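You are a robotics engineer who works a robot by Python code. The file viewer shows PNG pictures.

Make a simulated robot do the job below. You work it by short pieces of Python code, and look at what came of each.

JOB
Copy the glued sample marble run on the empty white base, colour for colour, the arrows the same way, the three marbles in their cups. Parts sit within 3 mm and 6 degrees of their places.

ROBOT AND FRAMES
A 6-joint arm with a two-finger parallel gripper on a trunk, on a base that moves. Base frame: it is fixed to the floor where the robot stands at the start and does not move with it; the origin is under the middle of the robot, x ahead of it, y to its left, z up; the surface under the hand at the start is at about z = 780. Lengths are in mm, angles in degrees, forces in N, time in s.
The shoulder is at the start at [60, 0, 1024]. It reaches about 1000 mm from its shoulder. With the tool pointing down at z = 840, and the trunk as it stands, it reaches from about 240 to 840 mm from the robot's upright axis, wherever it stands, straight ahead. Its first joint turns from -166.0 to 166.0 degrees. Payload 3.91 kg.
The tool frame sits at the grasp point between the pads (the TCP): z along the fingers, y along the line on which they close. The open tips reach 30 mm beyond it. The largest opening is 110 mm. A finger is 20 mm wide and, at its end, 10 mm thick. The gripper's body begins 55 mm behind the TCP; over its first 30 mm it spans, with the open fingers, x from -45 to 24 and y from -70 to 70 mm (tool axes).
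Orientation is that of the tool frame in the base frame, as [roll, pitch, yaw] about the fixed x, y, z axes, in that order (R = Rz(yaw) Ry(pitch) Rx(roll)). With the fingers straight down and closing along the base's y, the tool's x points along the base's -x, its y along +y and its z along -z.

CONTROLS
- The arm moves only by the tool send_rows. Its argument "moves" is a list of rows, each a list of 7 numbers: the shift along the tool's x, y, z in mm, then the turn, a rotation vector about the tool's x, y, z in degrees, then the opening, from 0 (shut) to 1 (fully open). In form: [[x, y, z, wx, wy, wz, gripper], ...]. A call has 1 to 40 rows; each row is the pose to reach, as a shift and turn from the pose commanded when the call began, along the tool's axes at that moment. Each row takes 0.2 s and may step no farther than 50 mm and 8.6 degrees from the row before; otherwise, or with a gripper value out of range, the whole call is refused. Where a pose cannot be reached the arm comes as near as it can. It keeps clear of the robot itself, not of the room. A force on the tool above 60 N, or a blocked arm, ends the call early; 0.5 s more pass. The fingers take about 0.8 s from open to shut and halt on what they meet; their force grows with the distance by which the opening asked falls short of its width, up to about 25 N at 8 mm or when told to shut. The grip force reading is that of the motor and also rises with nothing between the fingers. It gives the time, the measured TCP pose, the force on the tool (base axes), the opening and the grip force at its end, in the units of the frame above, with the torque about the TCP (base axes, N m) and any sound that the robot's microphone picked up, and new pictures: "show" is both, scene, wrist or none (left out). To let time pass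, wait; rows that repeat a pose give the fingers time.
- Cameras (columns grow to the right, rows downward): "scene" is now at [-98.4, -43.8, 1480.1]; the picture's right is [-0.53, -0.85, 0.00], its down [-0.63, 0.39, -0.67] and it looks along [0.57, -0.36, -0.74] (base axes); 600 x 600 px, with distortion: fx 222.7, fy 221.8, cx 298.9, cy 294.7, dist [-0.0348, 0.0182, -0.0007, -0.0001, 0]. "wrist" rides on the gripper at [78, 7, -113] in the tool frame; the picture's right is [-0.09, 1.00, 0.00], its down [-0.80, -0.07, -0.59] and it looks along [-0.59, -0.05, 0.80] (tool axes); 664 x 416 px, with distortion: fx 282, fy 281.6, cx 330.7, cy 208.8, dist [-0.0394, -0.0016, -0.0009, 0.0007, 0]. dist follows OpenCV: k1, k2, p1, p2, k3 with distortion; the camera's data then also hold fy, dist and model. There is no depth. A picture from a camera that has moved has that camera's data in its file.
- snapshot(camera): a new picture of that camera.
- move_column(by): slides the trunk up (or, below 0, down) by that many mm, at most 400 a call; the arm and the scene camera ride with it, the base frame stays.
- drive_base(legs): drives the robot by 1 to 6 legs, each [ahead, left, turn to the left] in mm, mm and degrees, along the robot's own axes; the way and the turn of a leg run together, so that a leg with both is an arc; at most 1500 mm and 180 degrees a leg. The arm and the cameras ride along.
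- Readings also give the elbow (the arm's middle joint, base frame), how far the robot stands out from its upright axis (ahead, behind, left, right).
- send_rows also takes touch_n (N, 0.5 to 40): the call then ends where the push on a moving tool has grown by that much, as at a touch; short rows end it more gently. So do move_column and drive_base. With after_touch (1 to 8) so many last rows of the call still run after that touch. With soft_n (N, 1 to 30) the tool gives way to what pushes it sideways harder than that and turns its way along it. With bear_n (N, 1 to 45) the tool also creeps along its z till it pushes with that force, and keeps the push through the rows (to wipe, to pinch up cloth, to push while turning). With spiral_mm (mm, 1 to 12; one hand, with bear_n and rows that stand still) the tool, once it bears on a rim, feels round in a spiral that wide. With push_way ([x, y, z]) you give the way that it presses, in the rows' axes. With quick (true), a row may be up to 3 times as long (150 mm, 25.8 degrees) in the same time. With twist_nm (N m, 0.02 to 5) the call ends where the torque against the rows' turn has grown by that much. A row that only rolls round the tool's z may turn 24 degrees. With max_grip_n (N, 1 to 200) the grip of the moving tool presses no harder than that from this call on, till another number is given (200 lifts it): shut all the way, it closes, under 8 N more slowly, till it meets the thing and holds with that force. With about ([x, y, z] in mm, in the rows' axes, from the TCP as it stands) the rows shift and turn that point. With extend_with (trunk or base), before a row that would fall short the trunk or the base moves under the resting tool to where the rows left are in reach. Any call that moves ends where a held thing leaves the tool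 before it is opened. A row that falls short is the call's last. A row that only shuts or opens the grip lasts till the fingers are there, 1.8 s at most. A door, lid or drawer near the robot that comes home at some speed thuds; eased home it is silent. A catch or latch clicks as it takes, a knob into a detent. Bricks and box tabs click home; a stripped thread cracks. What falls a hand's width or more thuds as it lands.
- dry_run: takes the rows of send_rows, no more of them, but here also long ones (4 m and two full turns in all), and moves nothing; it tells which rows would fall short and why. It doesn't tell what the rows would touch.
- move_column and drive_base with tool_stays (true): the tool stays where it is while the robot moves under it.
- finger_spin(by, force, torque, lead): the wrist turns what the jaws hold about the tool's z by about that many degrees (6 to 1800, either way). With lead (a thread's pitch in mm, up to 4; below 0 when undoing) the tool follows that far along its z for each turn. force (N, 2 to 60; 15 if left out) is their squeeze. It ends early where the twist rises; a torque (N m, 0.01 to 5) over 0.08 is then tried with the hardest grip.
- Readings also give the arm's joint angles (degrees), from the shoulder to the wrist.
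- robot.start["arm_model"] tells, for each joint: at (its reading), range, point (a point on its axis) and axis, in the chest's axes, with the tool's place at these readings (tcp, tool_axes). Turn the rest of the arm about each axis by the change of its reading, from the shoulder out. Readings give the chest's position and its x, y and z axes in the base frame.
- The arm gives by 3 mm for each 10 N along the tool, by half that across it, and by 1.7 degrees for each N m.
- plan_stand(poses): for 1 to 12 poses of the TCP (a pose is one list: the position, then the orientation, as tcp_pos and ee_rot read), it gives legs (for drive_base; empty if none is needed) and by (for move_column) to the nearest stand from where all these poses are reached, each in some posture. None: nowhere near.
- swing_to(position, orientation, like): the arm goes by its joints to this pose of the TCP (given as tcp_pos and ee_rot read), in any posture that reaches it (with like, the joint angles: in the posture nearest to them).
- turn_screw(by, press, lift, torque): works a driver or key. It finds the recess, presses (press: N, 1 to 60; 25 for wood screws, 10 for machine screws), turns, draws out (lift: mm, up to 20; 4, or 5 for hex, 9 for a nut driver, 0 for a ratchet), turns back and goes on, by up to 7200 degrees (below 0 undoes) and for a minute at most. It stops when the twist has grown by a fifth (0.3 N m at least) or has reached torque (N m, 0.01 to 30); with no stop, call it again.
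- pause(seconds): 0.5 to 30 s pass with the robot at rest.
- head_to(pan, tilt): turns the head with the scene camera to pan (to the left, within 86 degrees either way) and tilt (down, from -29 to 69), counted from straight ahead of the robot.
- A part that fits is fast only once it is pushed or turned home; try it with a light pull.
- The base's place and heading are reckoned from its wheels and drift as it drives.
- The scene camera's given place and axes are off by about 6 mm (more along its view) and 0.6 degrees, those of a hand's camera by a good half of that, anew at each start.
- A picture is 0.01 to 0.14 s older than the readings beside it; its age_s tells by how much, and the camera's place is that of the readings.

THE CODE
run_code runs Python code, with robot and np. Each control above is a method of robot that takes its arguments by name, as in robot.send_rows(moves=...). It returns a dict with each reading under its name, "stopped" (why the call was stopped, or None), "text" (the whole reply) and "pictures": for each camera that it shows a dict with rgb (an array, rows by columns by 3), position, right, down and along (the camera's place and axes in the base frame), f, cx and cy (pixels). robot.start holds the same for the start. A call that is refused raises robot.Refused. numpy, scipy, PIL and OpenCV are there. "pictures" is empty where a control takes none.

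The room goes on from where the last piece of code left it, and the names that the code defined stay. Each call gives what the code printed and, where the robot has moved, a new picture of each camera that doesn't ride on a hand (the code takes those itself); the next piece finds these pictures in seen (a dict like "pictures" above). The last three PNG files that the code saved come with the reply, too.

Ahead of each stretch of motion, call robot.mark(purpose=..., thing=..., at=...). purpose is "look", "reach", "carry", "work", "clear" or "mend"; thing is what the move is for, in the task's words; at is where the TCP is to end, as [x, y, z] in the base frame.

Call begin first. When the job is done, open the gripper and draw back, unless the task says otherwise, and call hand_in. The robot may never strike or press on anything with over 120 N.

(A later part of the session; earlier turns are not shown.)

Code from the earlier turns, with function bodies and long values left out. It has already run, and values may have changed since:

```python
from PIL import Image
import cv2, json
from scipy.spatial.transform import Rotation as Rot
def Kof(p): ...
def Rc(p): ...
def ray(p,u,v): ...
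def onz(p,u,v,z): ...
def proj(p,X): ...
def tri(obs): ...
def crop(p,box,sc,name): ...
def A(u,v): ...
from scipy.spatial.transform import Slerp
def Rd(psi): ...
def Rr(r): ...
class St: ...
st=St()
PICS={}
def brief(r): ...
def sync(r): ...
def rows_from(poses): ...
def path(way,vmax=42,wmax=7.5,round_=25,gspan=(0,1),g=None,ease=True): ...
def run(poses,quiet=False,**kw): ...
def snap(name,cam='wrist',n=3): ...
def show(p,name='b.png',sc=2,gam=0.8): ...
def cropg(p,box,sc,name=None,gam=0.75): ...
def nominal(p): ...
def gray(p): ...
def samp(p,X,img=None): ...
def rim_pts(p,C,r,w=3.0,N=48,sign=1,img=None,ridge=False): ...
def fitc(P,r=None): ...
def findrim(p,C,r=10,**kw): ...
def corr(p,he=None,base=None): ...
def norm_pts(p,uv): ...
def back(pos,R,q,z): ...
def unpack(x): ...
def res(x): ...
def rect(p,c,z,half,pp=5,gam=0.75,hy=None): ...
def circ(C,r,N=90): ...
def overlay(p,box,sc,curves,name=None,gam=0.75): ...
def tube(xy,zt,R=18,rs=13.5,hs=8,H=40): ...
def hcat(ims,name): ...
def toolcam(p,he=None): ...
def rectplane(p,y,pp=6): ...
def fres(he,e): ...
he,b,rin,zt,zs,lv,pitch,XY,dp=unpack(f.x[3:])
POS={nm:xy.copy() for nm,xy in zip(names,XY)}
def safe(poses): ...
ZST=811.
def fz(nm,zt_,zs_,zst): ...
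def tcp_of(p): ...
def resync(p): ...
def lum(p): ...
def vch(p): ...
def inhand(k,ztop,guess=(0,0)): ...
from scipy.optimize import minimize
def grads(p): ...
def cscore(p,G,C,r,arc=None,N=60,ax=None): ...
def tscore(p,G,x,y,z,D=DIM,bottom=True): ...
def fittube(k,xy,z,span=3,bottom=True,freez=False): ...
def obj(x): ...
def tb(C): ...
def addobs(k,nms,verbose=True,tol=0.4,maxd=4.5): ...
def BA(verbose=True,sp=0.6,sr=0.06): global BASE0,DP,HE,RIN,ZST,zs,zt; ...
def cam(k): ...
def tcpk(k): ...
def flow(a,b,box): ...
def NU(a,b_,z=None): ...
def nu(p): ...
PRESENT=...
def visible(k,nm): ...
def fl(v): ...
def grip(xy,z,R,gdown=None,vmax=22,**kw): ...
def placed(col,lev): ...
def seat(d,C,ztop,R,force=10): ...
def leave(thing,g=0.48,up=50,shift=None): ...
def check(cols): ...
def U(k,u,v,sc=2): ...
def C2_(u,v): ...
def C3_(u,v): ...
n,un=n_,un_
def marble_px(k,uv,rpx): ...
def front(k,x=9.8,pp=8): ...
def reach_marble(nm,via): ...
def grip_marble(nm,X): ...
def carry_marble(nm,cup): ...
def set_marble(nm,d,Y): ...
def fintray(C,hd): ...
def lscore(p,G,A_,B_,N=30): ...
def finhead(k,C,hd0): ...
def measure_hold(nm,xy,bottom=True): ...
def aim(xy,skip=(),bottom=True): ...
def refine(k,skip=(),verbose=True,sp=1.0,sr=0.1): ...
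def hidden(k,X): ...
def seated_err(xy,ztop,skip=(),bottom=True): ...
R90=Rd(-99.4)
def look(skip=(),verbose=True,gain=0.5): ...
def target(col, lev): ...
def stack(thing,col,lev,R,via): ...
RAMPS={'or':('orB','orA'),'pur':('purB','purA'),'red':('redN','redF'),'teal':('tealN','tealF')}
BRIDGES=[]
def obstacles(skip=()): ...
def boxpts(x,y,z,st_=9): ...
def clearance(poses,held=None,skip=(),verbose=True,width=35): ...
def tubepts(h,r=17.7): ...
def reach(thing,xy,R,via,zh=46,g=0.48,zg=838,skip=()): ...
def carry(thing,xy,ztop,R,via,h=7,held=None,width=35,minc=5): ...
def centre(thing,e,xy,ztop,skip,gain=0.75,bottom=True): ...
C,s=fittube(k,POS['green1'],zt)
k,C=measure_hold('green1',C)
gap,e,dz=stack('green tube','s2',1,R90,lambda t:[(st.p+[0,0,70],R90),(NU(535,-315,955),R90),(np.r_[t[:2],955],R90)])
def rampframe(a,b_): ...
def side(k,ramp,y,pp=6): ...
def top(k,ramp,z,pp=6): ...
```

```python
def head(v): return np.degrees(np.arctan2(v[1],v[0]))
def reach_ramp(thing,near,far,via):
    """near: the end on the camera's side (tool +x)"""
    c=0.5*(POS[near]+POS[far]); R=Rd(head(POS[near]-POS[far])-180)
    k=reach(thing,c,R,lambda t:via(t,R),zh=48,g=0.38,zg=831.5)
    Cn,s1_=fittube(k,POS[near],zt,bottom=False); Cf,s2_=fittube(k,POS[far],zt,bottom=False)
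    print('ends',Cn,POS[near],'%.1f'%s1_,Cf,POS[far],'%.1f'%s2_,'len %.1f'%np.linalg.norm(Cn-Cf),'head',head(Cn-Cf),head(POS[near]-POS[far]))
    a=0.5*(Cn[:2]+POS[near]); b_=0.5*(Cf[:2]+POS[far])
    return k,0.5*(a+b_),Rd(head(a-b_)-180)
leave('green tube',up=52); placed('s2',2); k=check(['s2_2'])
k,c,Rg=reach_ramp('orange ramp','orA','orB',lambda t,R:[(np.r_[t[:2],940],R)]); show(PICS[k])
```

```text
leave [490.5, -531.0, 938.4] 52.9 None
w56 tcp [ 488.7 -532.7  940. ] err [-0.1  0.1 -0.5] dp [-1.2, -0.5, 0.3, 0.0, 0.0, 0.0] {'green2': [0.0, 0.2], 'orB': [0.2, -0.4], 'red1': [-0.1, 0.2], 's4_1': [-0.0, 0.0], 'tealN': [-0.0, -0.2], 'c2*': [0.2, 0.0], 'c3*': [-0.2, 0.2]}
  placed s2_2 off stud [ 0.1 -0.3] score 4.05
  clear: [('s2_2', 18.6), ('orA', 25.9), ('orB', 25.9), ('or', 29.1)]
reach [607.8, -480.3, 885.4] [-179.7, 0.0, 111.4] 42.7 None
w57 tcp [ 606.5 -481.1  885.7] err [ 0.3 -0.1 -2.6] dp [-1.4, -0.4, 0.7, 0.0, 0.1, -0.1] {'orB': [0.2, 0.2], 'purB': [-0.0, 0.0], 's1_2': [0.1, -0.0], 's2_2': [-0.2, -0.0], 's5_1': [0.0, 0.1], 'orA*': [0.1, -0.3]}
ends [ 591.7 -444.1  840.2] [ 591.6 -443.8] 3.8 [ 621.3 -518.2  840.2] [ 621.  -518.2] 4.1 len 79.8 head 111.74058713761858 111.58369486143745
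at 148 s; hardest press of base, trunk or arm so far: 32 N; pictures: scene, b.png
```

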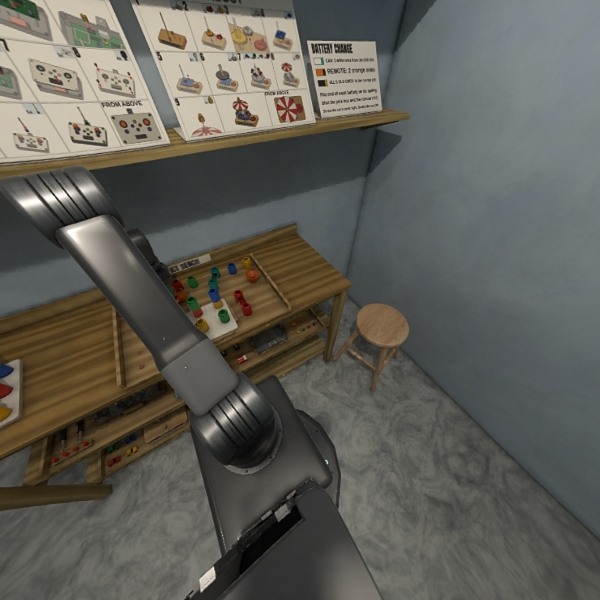

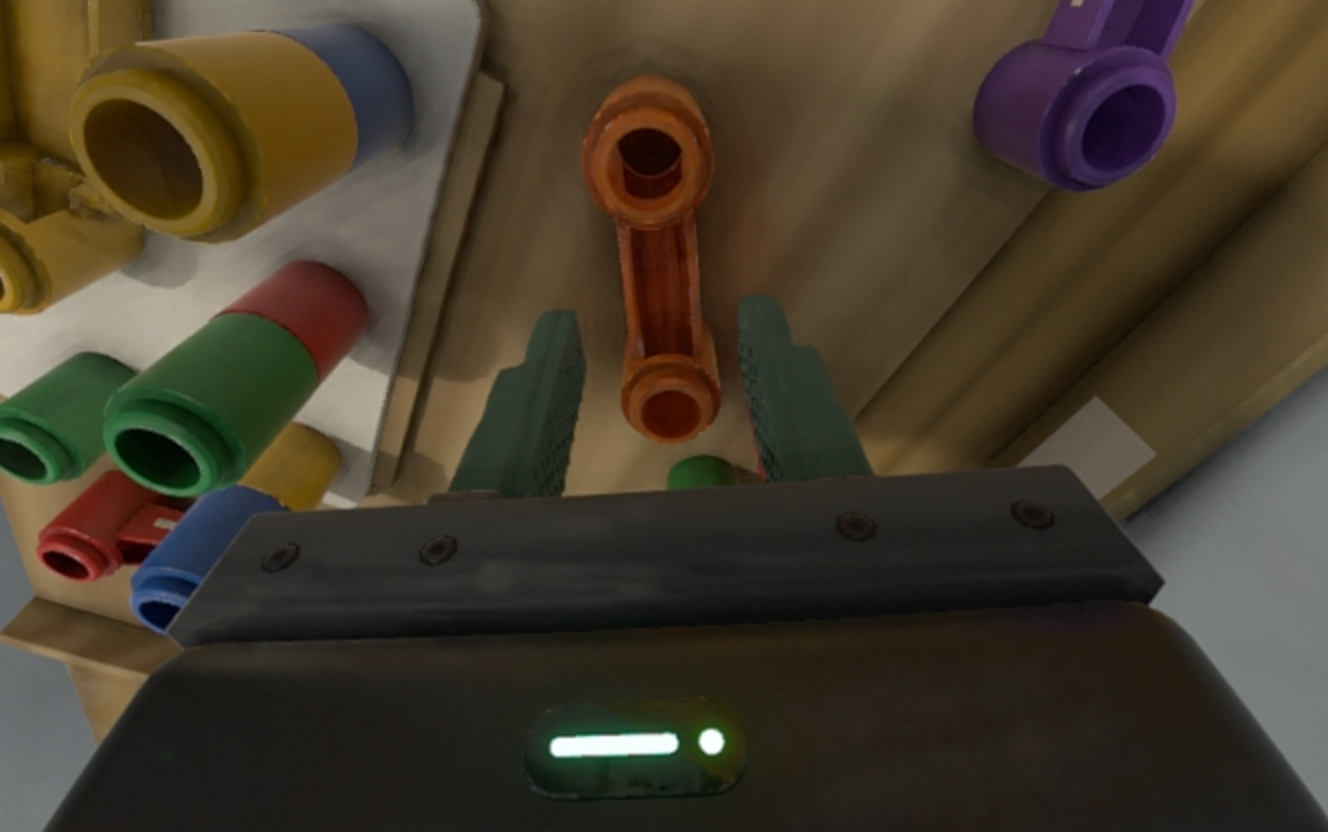

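```python
def hold_ramp(near,far,c):
    PRESENT.discard(near); PRESENT.discard(far); k=look(); t,R=tcpk(k)
    C,s=fittube(k,(0.5*(np.r_[c,0]+t)+R.apply([40,0,0]))[:2],zt,bottom=False); st.near=R.inv().apply(C-t); st.hold=st.near-[40,st.near[1],0]
    print('near end in hand',st.near,'score %.2f'%s,'open',st.r['opening']); return k,C
def ramppts(h): return np.r_[tubepts(h+[40,0,0]),tubepts(h-[40,0,0]),[[h[0],0,h[2]+38]]]
def carry_ramp(thing,pn,pf,lev,via):
    a,b_=target(pn,lev),target(pf,lev); st.mid=0.5*(a+b_); R=Rd(head(a-b_)-180); st.Rp=R
    carry(thing,st.mid,ZST+40*lev,R,lambda t:via(t,R),h=7.5,held=ramppts(st.hold),width=22)
    st.sk=('%s_%d'%(pn,lev),'%s_%d'%(pf,lev))
    k=look(skip=st.sk); t,Ra=tcpk(k); C=t+Ra.apply(st.near); C2,s=fittube(k,C[:2],C[2],span=1.5,bottom=False)
    Cn=0.5*(C+C2); Cf=t+Ra.apply(st.hold-[40,0,0]); mid=0.5*(Cn+Cf)+(st.p-t)
    print('near',Cn,'fit-pred',C2-C,'to',a,'far',Cf,'to',b_,'rot',Ra.as_euler('xyz',degrees=True))
    return k,np.r_[st.mid-mid[:2],0],mid
def ramp_err(pn,pf,lev):
    k=look(skip=st.sk,gain=0.0); t,Ra=tcpk(k); C=t+Ra.apply(st.near); C2,s=fittube(k,C[:2],C[2],span=1.5,bottom=False)
    Cn=0.5*(C+C2); Cf=t+Ra.apply(st.hold-[40,0,0]); en,ef=Cn[:2]-POS[pn],Cf[:2]-POS[pf]
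    print('  seated: near off',en,'far off',ef,'tops %.1f %.1f vs %.1f'%(Cn[2],Cf[2],ZST+40*lev+40),'fit-pred',C2-C); return 0.5*(en+ef)
grip(c,832,Rg,gdown=0.35)
k,C=hold_ramp('orA','orB',c); overlay(cam(k),np.array((200,20,470,260)),4,tb(C)[:3],'a.png')
k,d,C=carry_ramp('orange ramp','s4','s5',1,lambda t,R:[(np.r_[st.p[:2],952],Rg),(np.r_[t[:2],952],R)]); print(d); show(PICS[k])
```

```text
grip [607.2, -480.3, 832.9] open 23.8 F [-0.5, 0.3, 0.2] None
w58 tcp [ 605.1 -481.3  832.5] err [-1.3 -0.2  0.5] dp [-0.3, 0.7, 0.7, -0.0, -0.0, 0.0] {'purB': [0.0, 0.1]}
near end in hand [39.9 -0.1 -7.7] score 3.38 open 23.8
  clear: [('s5_1', 7.5), ('s4_1', 7.5), ('s1_2', 20.6), ('s2_2', 20.6)]
carry [404.1, -556.9, 897.6] open 23.8 None
w59 tcp [ 402.8 -558.   897.8] err [-0.1  0.6 -1.2] dp [-0.1, 1.0, -0.2, -0.0, 0.1, 0.0] {'blue3': [0.0, 0.0], 's2_2': [0.1, 0.0], 'tealF': [0.0, 0.1], 'tealN': [-0.3, -0.2]}
near [ 409.6 -518.6  905.3] fit-pred [0.4 0.1 0. ] to [ 409.6 -519.3] far [ 396.2 -597.5  905.6] to [ 396.3 -598. ] rot [179.9   0.2  80.5]
[ 0.  -0.3  0. ]
at 153 s; hardest press of base, trunk or arm so far: 32 N; pictures: scene, a.png, b.png
```

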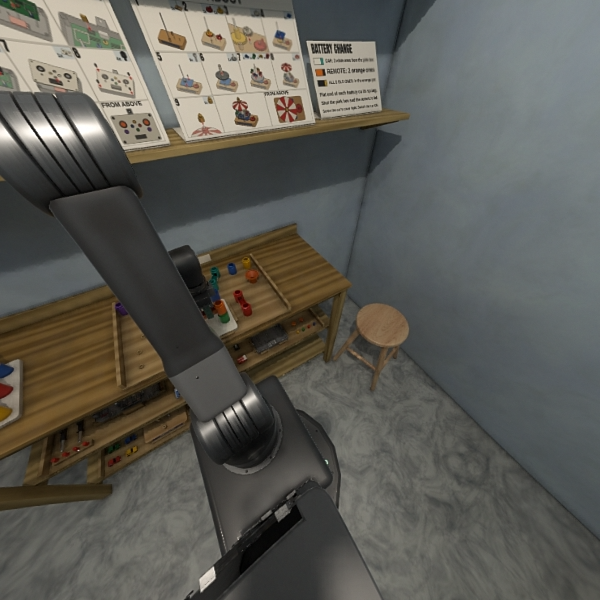

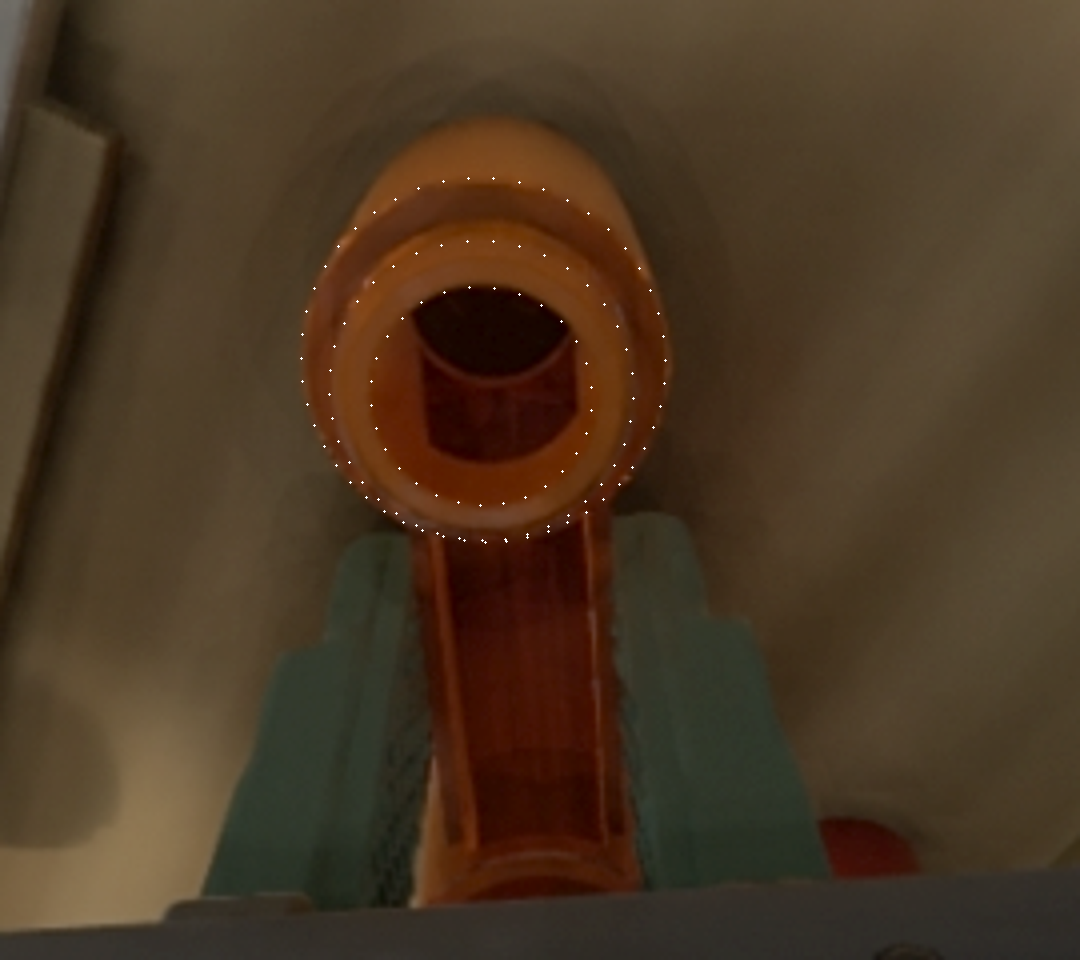

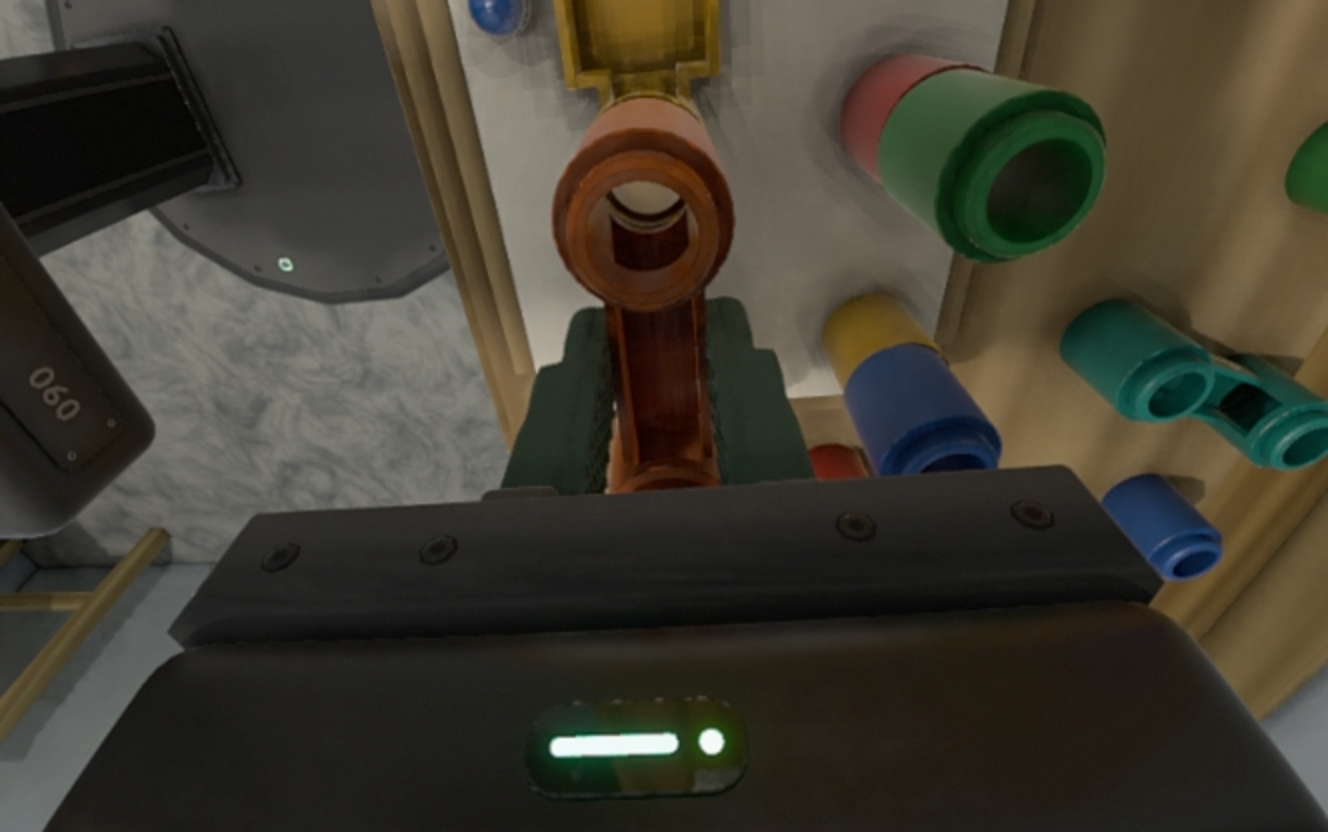

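```python
gap=seat(d,C,ZST+40,st.Rp,force=12)
e=ramp_err('s4','s5',1); show(PICS[st.k])
```

```text
seat [404.5, -556.6, 883.7] expected z 883.9 gap -0.2 F [1.0, -0.6, 1.2] M [0.05, -0.02, -0.01] stopped in row 7: the force on the tool  []
w60 tcp [ 403.6 -557.5  883.9] err [0.7 1.1 0.1] dp [-0.7, 1.7, 1.3, -0.0, 0.0, 0.0] {'blue3': [0.1, 0.1], 's2_2': [0.0, 0.1], 'tealN': [-0.1, -0.2]}
  seated: near off [0.6 1. ] far off [0.8 1. ] tops 891.6 891.5 vs 891.6 fit-pred [0.3 0.1 0. ]
at 155 s; hardest press of base, trunk or arm so far: 32 N; pictures: scene, b.png
```

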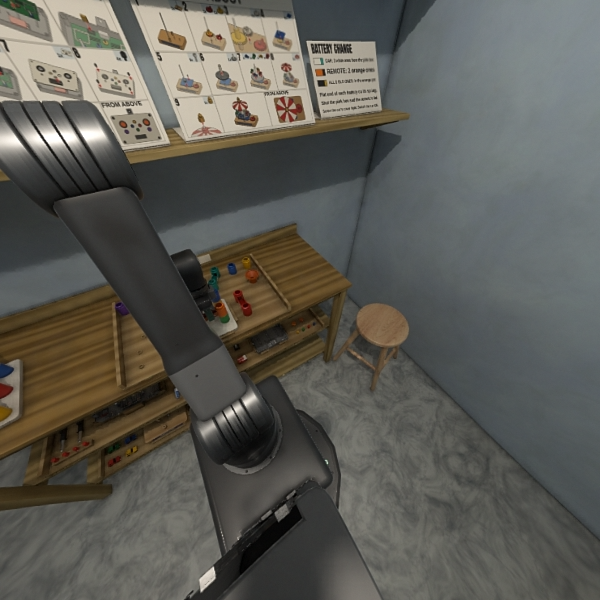

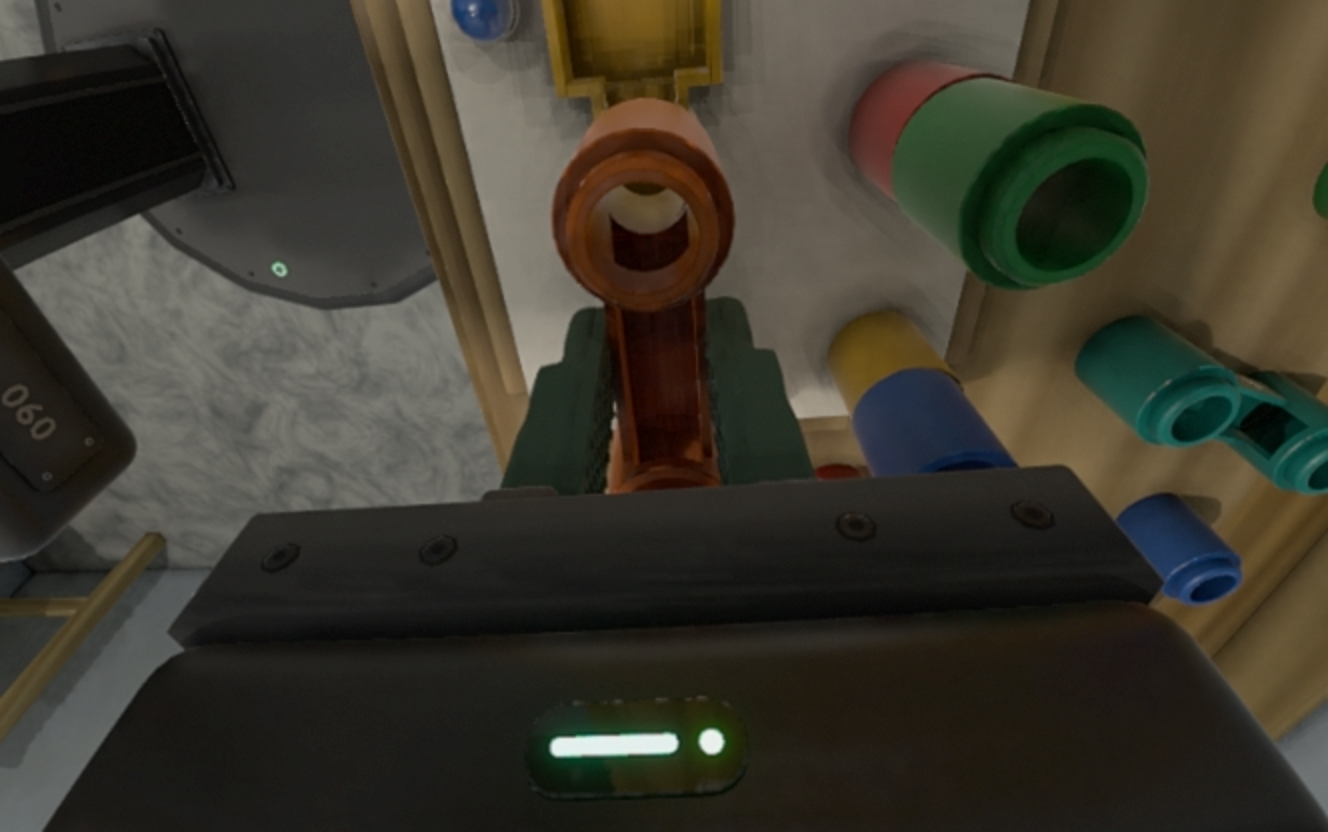

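```python
leave('orange ramp',g=0.38,up=55); placed('s4',2); placed('s5',2); BRIDGES.append(('s4','s5',ZST+40+28)); k=check(['s4_2','s5_2']); show(PICS[k],'a.png')
k=reach('red tube',POS['red1'],R90,lambda t:[(NU(640,-445,941),R90),(t+[0,0,25],R90)])
C,s=fittube(k,POS['red1'],zt); print(C,s,POS['red1']); assert np.linalg.norm(C[:2]-POS['red1'])<2.5
grip(C,837,R90,gdown=0.45)
k,C=measure_hold('red1',C)
gap,e,dz=stack('red tube','s1',2,R90,lambda t:[(st.p+[0,0,70],R90),(NU(660,-388,965),R90),(t+[0,0,24],R90)]); show(PICS[st.k])
```

```text
leave [404.5, -554.7, 938.5] 41.9 None
w61 tcp [ 402.8 -555.2  939.1] err [-0.1  3.4  0.3] dp [-0.9, 0.3, 0.3, -0.0, 0.0, 0.0] {'blue3': [0.0, 0.1], 's3_2': [-0.0, -0.2], 's2_2*': [0.2, 0.4], 'tealF*': [-0.4, 0.6], 'tealN*': [0.2, -0.5]}
  placed s4_2 off stud [0.4 0.7] score 3.83
  placed s5_2 off stud [0.4 0.3] score 5.22
  clear: [('s2_2', 18.0), ('s4_2', 18.0), ('red1', 18.1), ('s5_2', 25.1)]
reach [681.6, -526.8, 886.3] [-180.0, 0.4, 80.3] 52.8 None
w62 tcp [ 679.3 -528.8  885.2] err [ 0.9  0.9 -1. ] dp [-0.9, 0.8, 1.1, -0.0, -0.0, 0.0] {'green2': [-0.0, 0.2], 'red1': [0.1, -0.0], 's2_2': [-0.1, -0.0]}
[ 678.5 -529.8  840.2] 4.454216544130331 [ 678.4 -529.7]
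grip [680.6, -529.2, 837.1] open 36.0 F [0.3, 0.3, -0.4] None
w63 tcp [ 680.4 -529.7  838.1] err [1.9 0.2 1.1] dp [0.0, 0.0, 0.0, 0.0, 0.0, 0.0] {}
hold [ 0.4 -0.  -2.1] score 4.04
  clear: [('s1_2', 7.0), ('green2', 25.3), ('s2_2', 44.7), ('s4_2', 71.6)]
carry [503.2, -454.7, 944.4] open 36.0 None
w64 tcp [ 503.  -456.5  944.5] err [ 0.8 -1.7  0.5] dp [-0.2, 0.8, 0.4, -0.0, -0.0, 0.0] {'green2': [0.1, 0.1], 'c1*': [-0.1, 0.1], 'c2*': [0.0, -0.1]}
held top [ 503.1 -456.1  946.6] fit [ 503.1 -456.   946.6] target [ 502.2 -454.4] rot [-179.9    0.1   80.4]
corr [-0.5  0.8  0. ]
seat [505.2, -454.6, 928.5] expected z 929.5 gap -1.0 F [0.5, 0.4, -1.1] M [0.01, 0.03, 0.0] stopped in row 7: the force on the tool  []
w65 tcp [ 502.7 -455.5  929.4] err [ 0.6 -0.6  0.5] dp [-0.0, 0.8, 0.6, -0.0, -0.0, 0.0] {'green2': [0.1, 0.1], 'c1*': [-0.1, 0.2], 'c2*': [-0.1, -0.1]}
  seated: off [ 0.8 -1.1] top 931.6 vs 931.6
at 166 s; hardest press of base, trunk or arm so far: 32 N; pictures: scene, a.png, b.png
```

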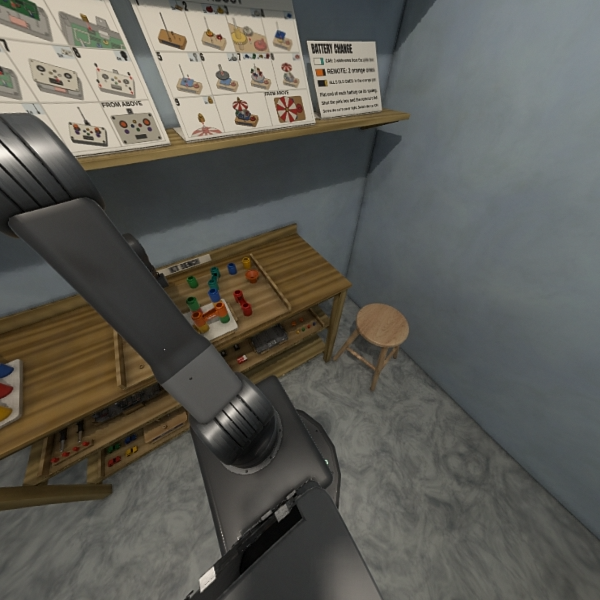

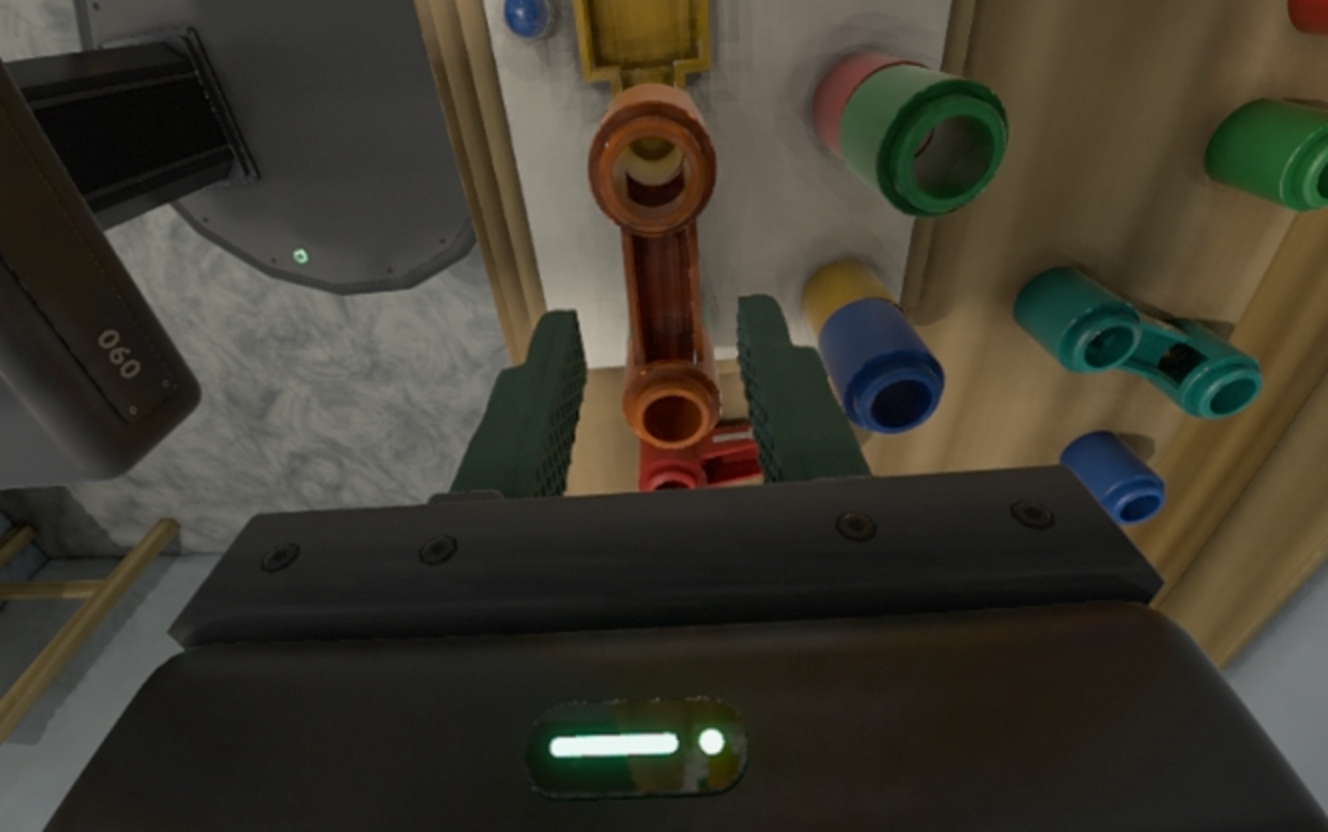

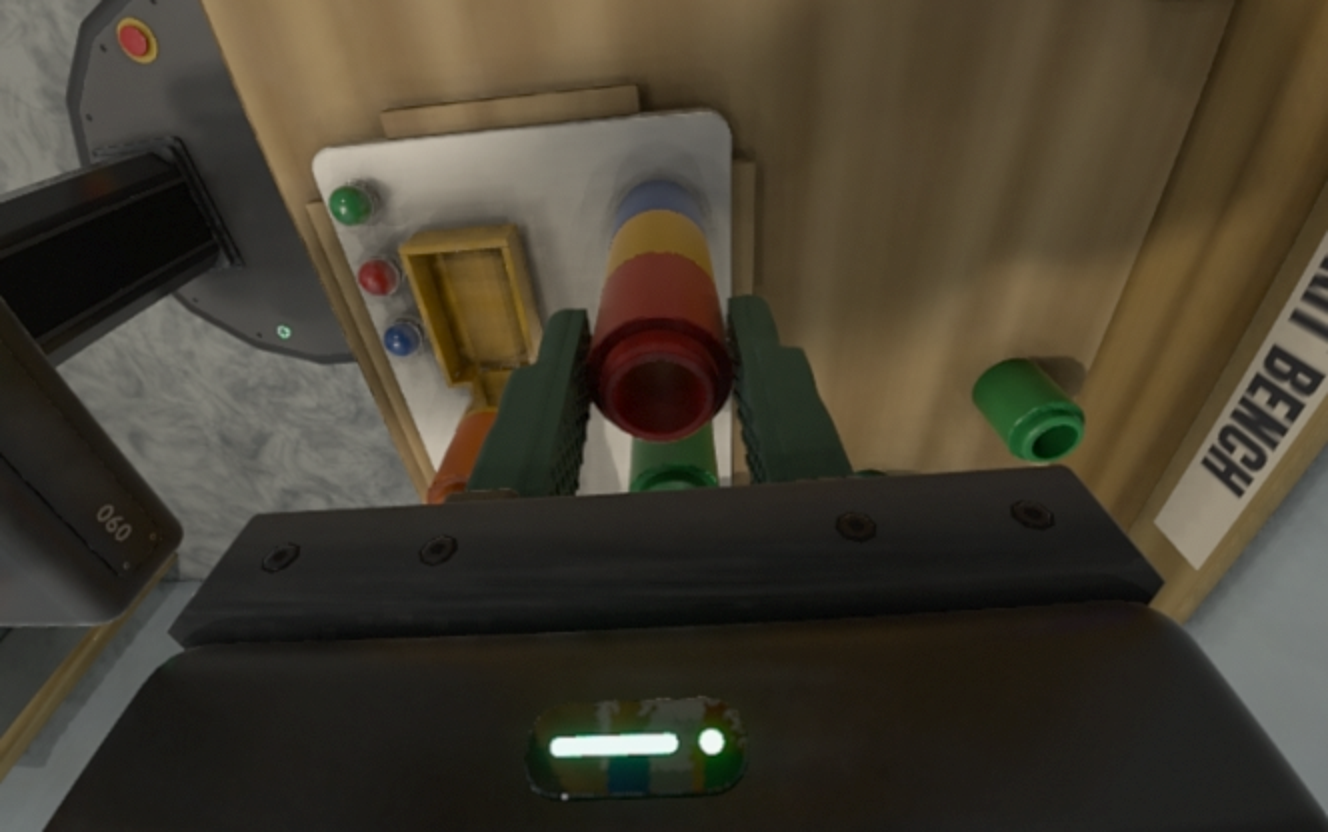

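```python
leave('red tube',up=52); placed('s1',3); k=check(['s1_3'])
k=reach('yellow tube',POS['yel1'],R90,lambda t:[(NU(615,-450,981),R90),(t+[0,0,30],R90)])
C,s=fittube(k,POS['yel1'],zt); print(C,s,POS['yel1']); show(PICS[k],'a.png'); assert np.linalg.norm(C[:2]-POS['yel1'])<3
grip(C,837,R90,gdown=0.45)
k,C=measure_hold('yel1',C)
gap,e,dz=stack('yellow tube','s2',2,R90,lambda t:[(st.p+[0,0,75],R90),(NU(640,-560,965),R90),(t+[0,0,24],R90)]); show(PICS[st.k])
```

```text
leave [503.3, -451.9, 980.1] 52.6 None
w66 tcp [ 502.7 -454.1  980.7] err [ 0.5  0.8 -0.5] dp [0.1, 0.5, 0.1, -0.0, 0.0, 0.0] {'green2': [-0.0, 0.1], 's2_2': [0.1, -0.1], 'c1*': [-0.0, 0.3], 'c2*': [-0.1, 0.1]}
  placed s1_3 off stud [ 0.9 -1.2] score 4.31
  clear: [('yel1', 18.1), ('s1_3', 19.4), ('funnel', 35.7), ('railR', 44.8)]
reach [612.4, -831.7, 885.1] [-179.9, 0.1, 80.4] 52.6 None
w67 tcp [ 610.1 -832.   884.1] err [-0.2 -2.9 -2.2] dp [-2.8, -0.6, 0.7, 0.0, -0.1, 0.0] {'yel1': [0.3, -0.2], 'blue3*': [-0.8, 0.2]}
[ 610.6 -829.3  840.2] 5.088058161664318 [ 610.3 -829.1]
grip [612.4, -828.4, 838.4] open 35.5 F [0.2, -0.6, -0.3] None
w68 tcp [ 610.5 -829.5  839.1] err [-0.1 -0.2  2.1] dp [-0.1, 0.4, 0.3, -0.0, -0.0, -0.0] {'blue3*': [0.0, 0.0]}
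hold [ 0.3  0.1 -1.1] score 3.82
  clear: [('s2_2', 7.0), ('railR', 20.1), ('s3_2', 30.0), ('blue3', 32.4)]
carry [488.8, -530.5, 946.6] open 35.5 None
w69 tcp [ 487.3 -532.   946.6] err [-1.   1.2  1.6] dp [-0.9, -0.1, -1.1, -0.0, 0.0, 0.1] {'green2': [-0.1, 0.3], 's4_2': [0.1, -0.3], 'tealN': [-0.1, -0.2], 'c2*': [0.2, 0.4], 'c3*': [-0.1, 0.3]}
held top [ 487.5 -531.7  947.7] fit [ 487.5 -531.9  947.7] target [ 488.5 -533. ] rot [-179.9    0.2   80.4]
corr [ 0.5 -0.6  0. ]
seat [489.6, -532.4, 930.1] expected z 930.5 gap -0.4 F [0.1, -0.3, 2.5] M [0.02, -0.01, 0.02] stopped in row 7: the force on the tool  []
w70 tcp [ 489.2 -532.7  930.9] err [0.9 0.5 0.6] dp [0.3, -0.1, 1.6, -0.1, 0.0, 0.0] {'s4_2': [0.0, -0.2], 'tealN': [-0.1, -0.0], 'green2*': [0.2, 0.3], 'c2*': [0.2, 0.5], 'c3*': [-0.3, 0.5]}
  seated: off [0.9 0.4] top 932.0 vs 931.6
at 179 s; hardest press of base, trunk or arm so far: 32 N; pictures: scene, a.png, b.png
```

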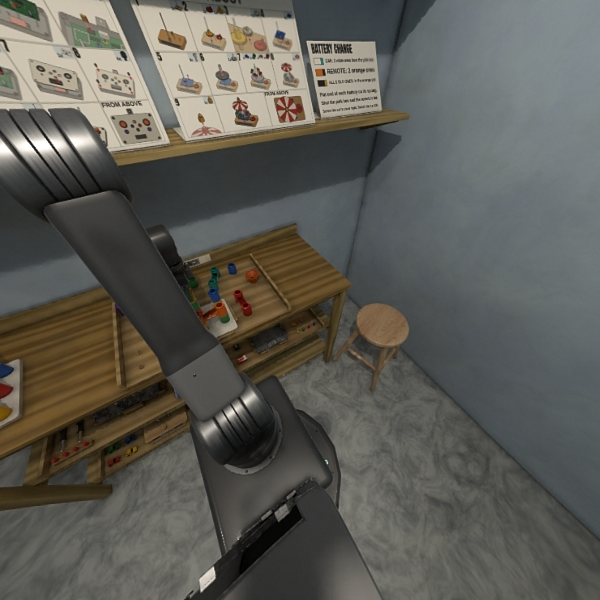

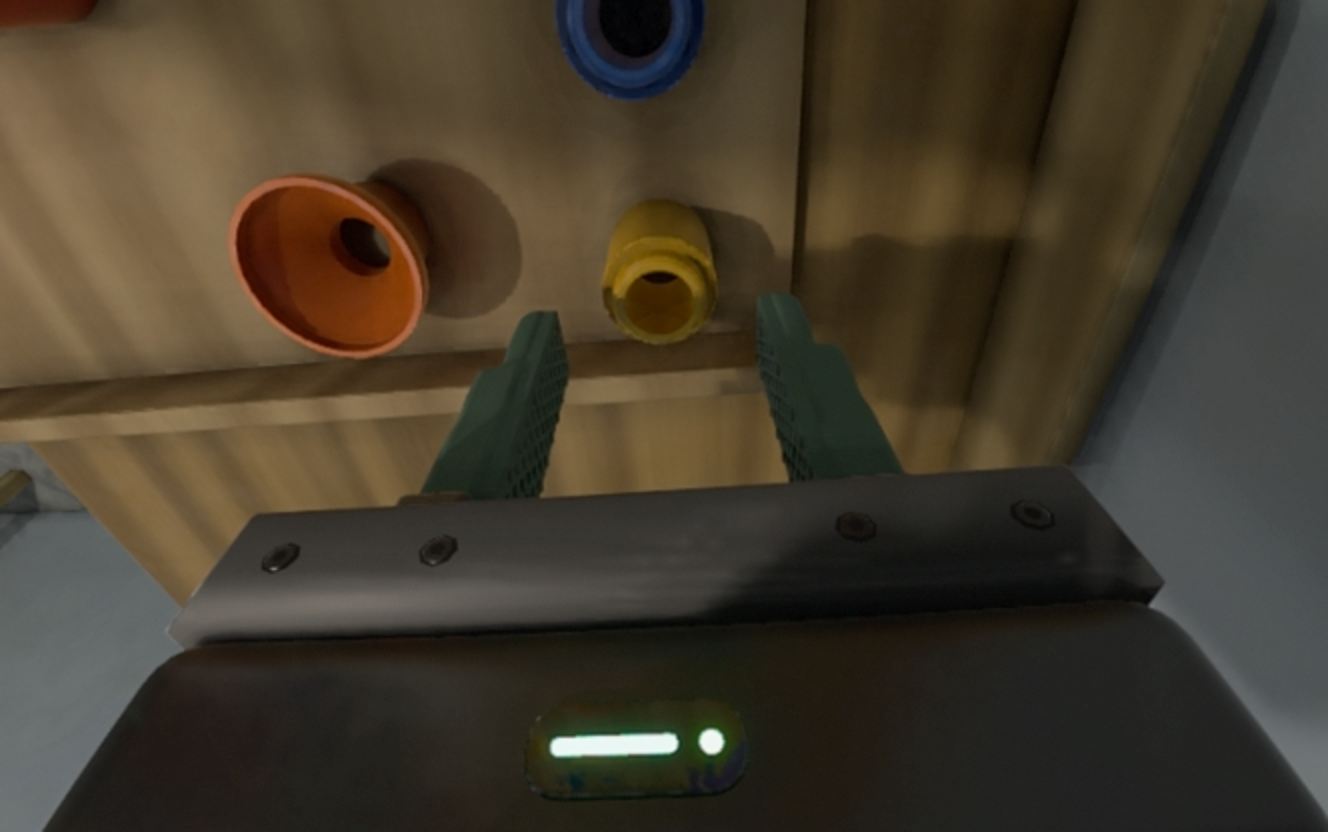

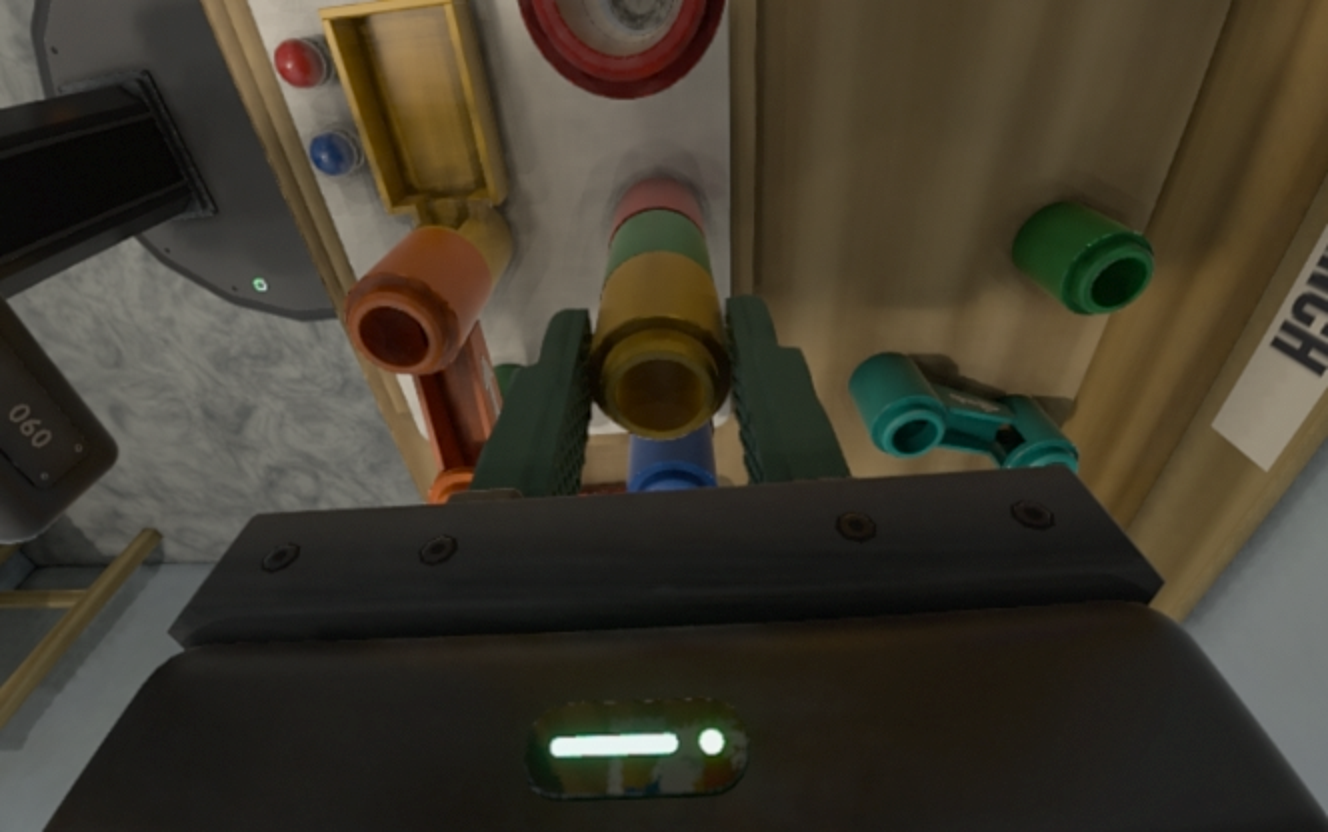

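```python
leave('yellow tube',up=52); placed('s2',3); k=check(['s2_3'])
k,c,Rg=reach_ramp('purple ramp','purA','purB',lambda t,R:[(NU(650,-370,980),R90),(t+[0,0,30],R)]); show(PICS[k],'a.png')
grip(c,832,Rg,gdown=0.35)
k,C=hold_ramp('purA','purB',c)
def mixR(Ra,Rb,a): return Slerp([0,1],Rot.concatenate([Ra,Rb]))(a)
k,d,C=carry_ramp('purple ramp','s5','s3',2,lambda t,R:[(st.p+[0,0,70],Rg),(NU(660,-335,990),mixR(Rg,R,0.4)),(np.r_[t[:2],992],R)]); print(d); show(PICS[k])
```

```text
leave [490.7, -531.6, 982.7] 52.4 None
w71 tcp [ 490.1 -531.5  983.9] err [1.8 1.8 1.3] dp [-0.8, 0.1, 0.2, -0.0, -0.0, 0.1] {'green2': [0.0, 0.4], 's3_2': [-0.2, -0.1], 's4_2': [0.1, -0.3], 'tealF': [0.2, 0.1], 'tealN': [0.0, -0.1], 'c2*': [0.1, 0.4]}
  placed s2_3 off stud [ 1.  -0.2] score 4.58
  clear: [('s2_3', 20.6), ('s1_3', 20.9), ('purA', 25.9), ('purB', 25.9)]
reach [704.2, -359.0, 887.1] [-179.8, 0.1, 93.3] 42.4 None
w72 tcp [ 702.  -358.3  888.6] err [-0.9 -0.4  0.4] dp [-1.8, 1.0, 0.6, -0.0, -0.0, -0.0] {'purB': [-0.0, -0.1], 'purA*': [0.2, 0.2]}
ends [ 700.7 -317.7  840.2] [ 700.5 -318. ] 3.7 [ 705.2 -397.6  840.2] [ 705.2 -397.8] 4.7 len 80.0 head 93.2047440495201 93.37187943609901
grip [704.1, -356.6, 828.8] open 24.0 F [-0.4, 0.1, 0.5] None
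w73 tcp [ 703.9 -357.1  828. ] err [ 1.   0.7 -4. ] dp [0.0, 0.0, 0.0, 0.0, 0.0, 0.0] {}
near end in hand [ 40.3   0.  -12.4] score 3.44 open 24.0
  clear: [('railL', 4.6), ('s5_2', 7.5), ('s3_2', 7.5), ('s4s5', 19.5)]
Traceback (most recent call last):
  File "code60", line 7, in <module>
    k,d,C=carry_ramp('purple ramp','s5','s3',2,lambda t,R:[(st.p+[0,0,70],Rg),(NU(660,-335,990),mixR(Rg,R,0.4)),(np.r_[t[:2],992],R)]); print(d); show(PICS[k])
          ~~~~~~~~~~^^^^^^^^^^^^^^^^^^^^^^^^^^^^^^^^^^^^^^^^^^^^^^^^^^^^^^^^^^^^^^^^^^^^^^^^^^^^^^^^^^^^^^^^^^^^^^^^^^^^^^^^^^^^^^^^^^
  File "code56", line 9, in carry_ramp
    carry(thing,st.mid,ZST+40*lev,R,lambda t:via(t,R),h=7.5,held=ramppts(st.hold),width=22)
    ~~~~~^^^^^^^^^^^^^^^^^^^^^^^^^^^^^^^^^^^^^^^^^^^^^^^^^^^^^^^^^^^^^^^^^^^^^^^^^^^^^^^^^^
  File "code50", line 49, in carry
    assert clearance(poses,held=tubepts(st.hold) if held is None else held,width=width)>minc
           ^^^^^^^^^^^^^^^^^^^^^^^^^^^^^^^^^^^^^^^^^^^^^^^^^^^^^^^^^^^^^^^^^^^^^^^^^^^^^^^^^
AssertionError
at 185 s; hardest press of base, trunk or arm so far: 32 N; pictures: scene, a.png
```

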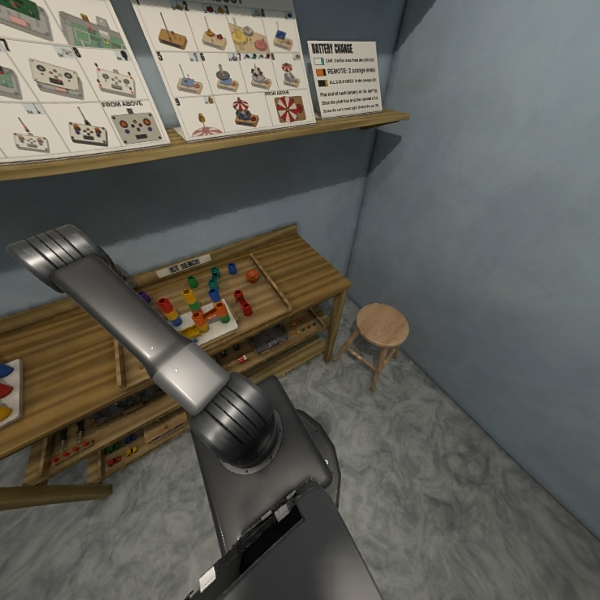

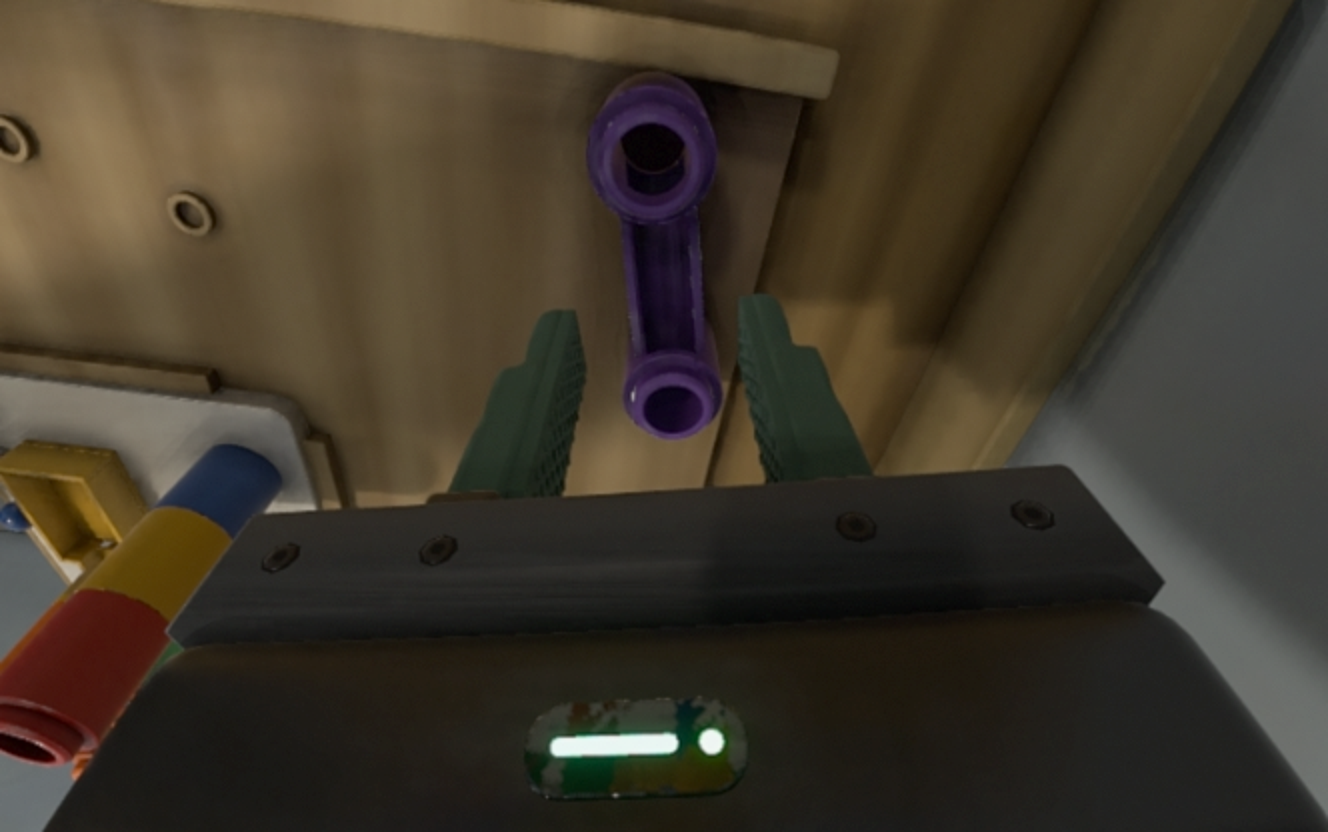

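```python
def freez(k,C,bottom=False):
    p=cam(k); G=grads(k); o=p['position']
    def P(x): d_=C+np.r_[x[:2],0]-o; return o+d_*(1+x[2]/np.linalg.norm(d_))
    x0=np.zeros(3); f=minimize(lambda x:-tscore(p,G,*P(x),bottom=bottom),x0,method='Nelder-Mead',options=dict(initial_simplex=[x0,[.3,0,0],[0,.3,0],[0,0,1.5]],xatol=.02,fatol=1e-4)); return P(f.x)
for kk in('w58','w73'):
    t,R=tcpk(kk); C0,_=fittube(kk,(t+R.apply([40,0,0]))[:2],zt,bottom=False); print(kk,R.inv().apply(C0-t),R.inv().apply(freez(kk,C0)-t))
st.near[2]=-11.7; st.hold[2]=-11.7; st.near[0]=st.hold[0]+40-0.25; st.hold[0]=st.near[0]-40
carry.__defaults__=(7,None,35,4)
k,d,C=carry_ramp('purple ramp','s5','s3',2,lambda t,R:[(st.p+[0,0,70]-12*un,Rg),(NU(660,-335,988),mixR(Rg,R,0.4)),(np.r_[t[:2],988],R)]); print(d); show(PICS[k])
```

```text
w58 [39.9 -0.1 -7.7] [40.4  0.2 -9.6]
w73 [ 40.3   0.  -12.4] [ 40.4   0.1 -12.7]
  clear: [('railL', 5.7), ('s5_2', 7.5), ('s3_2', 7.5), ('s4s5', 19.5)]
carry [435.9, -605.7, 935.9] open 24.0 None
w74 tcp [ 434.6 -605.6  936.9] err [-1.  -0.9  2. ] dp [0.2, 0.0, -0.8, 0.0, -0.0, 0.0] {'redF': [-0.4, -0.1], 'redN': [0.1, 0.0], 's1_3': [-0.2, 0.3], 's4_2': [0.3, -0.3]}
near [ 395.3 -598.5  948.7] fit-pred [0.2 0.  0. ] to [ 396.3 -597.9] far [ 473.9 -612.7  948.5] to [ 474.7 -611.5] rot [179.9  -0.1 169.7]
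[0.4 0.5 0. ]
at 189 s; hardest press of base, trunk or arm so far: 32 N; pictures: scene, b.png
```

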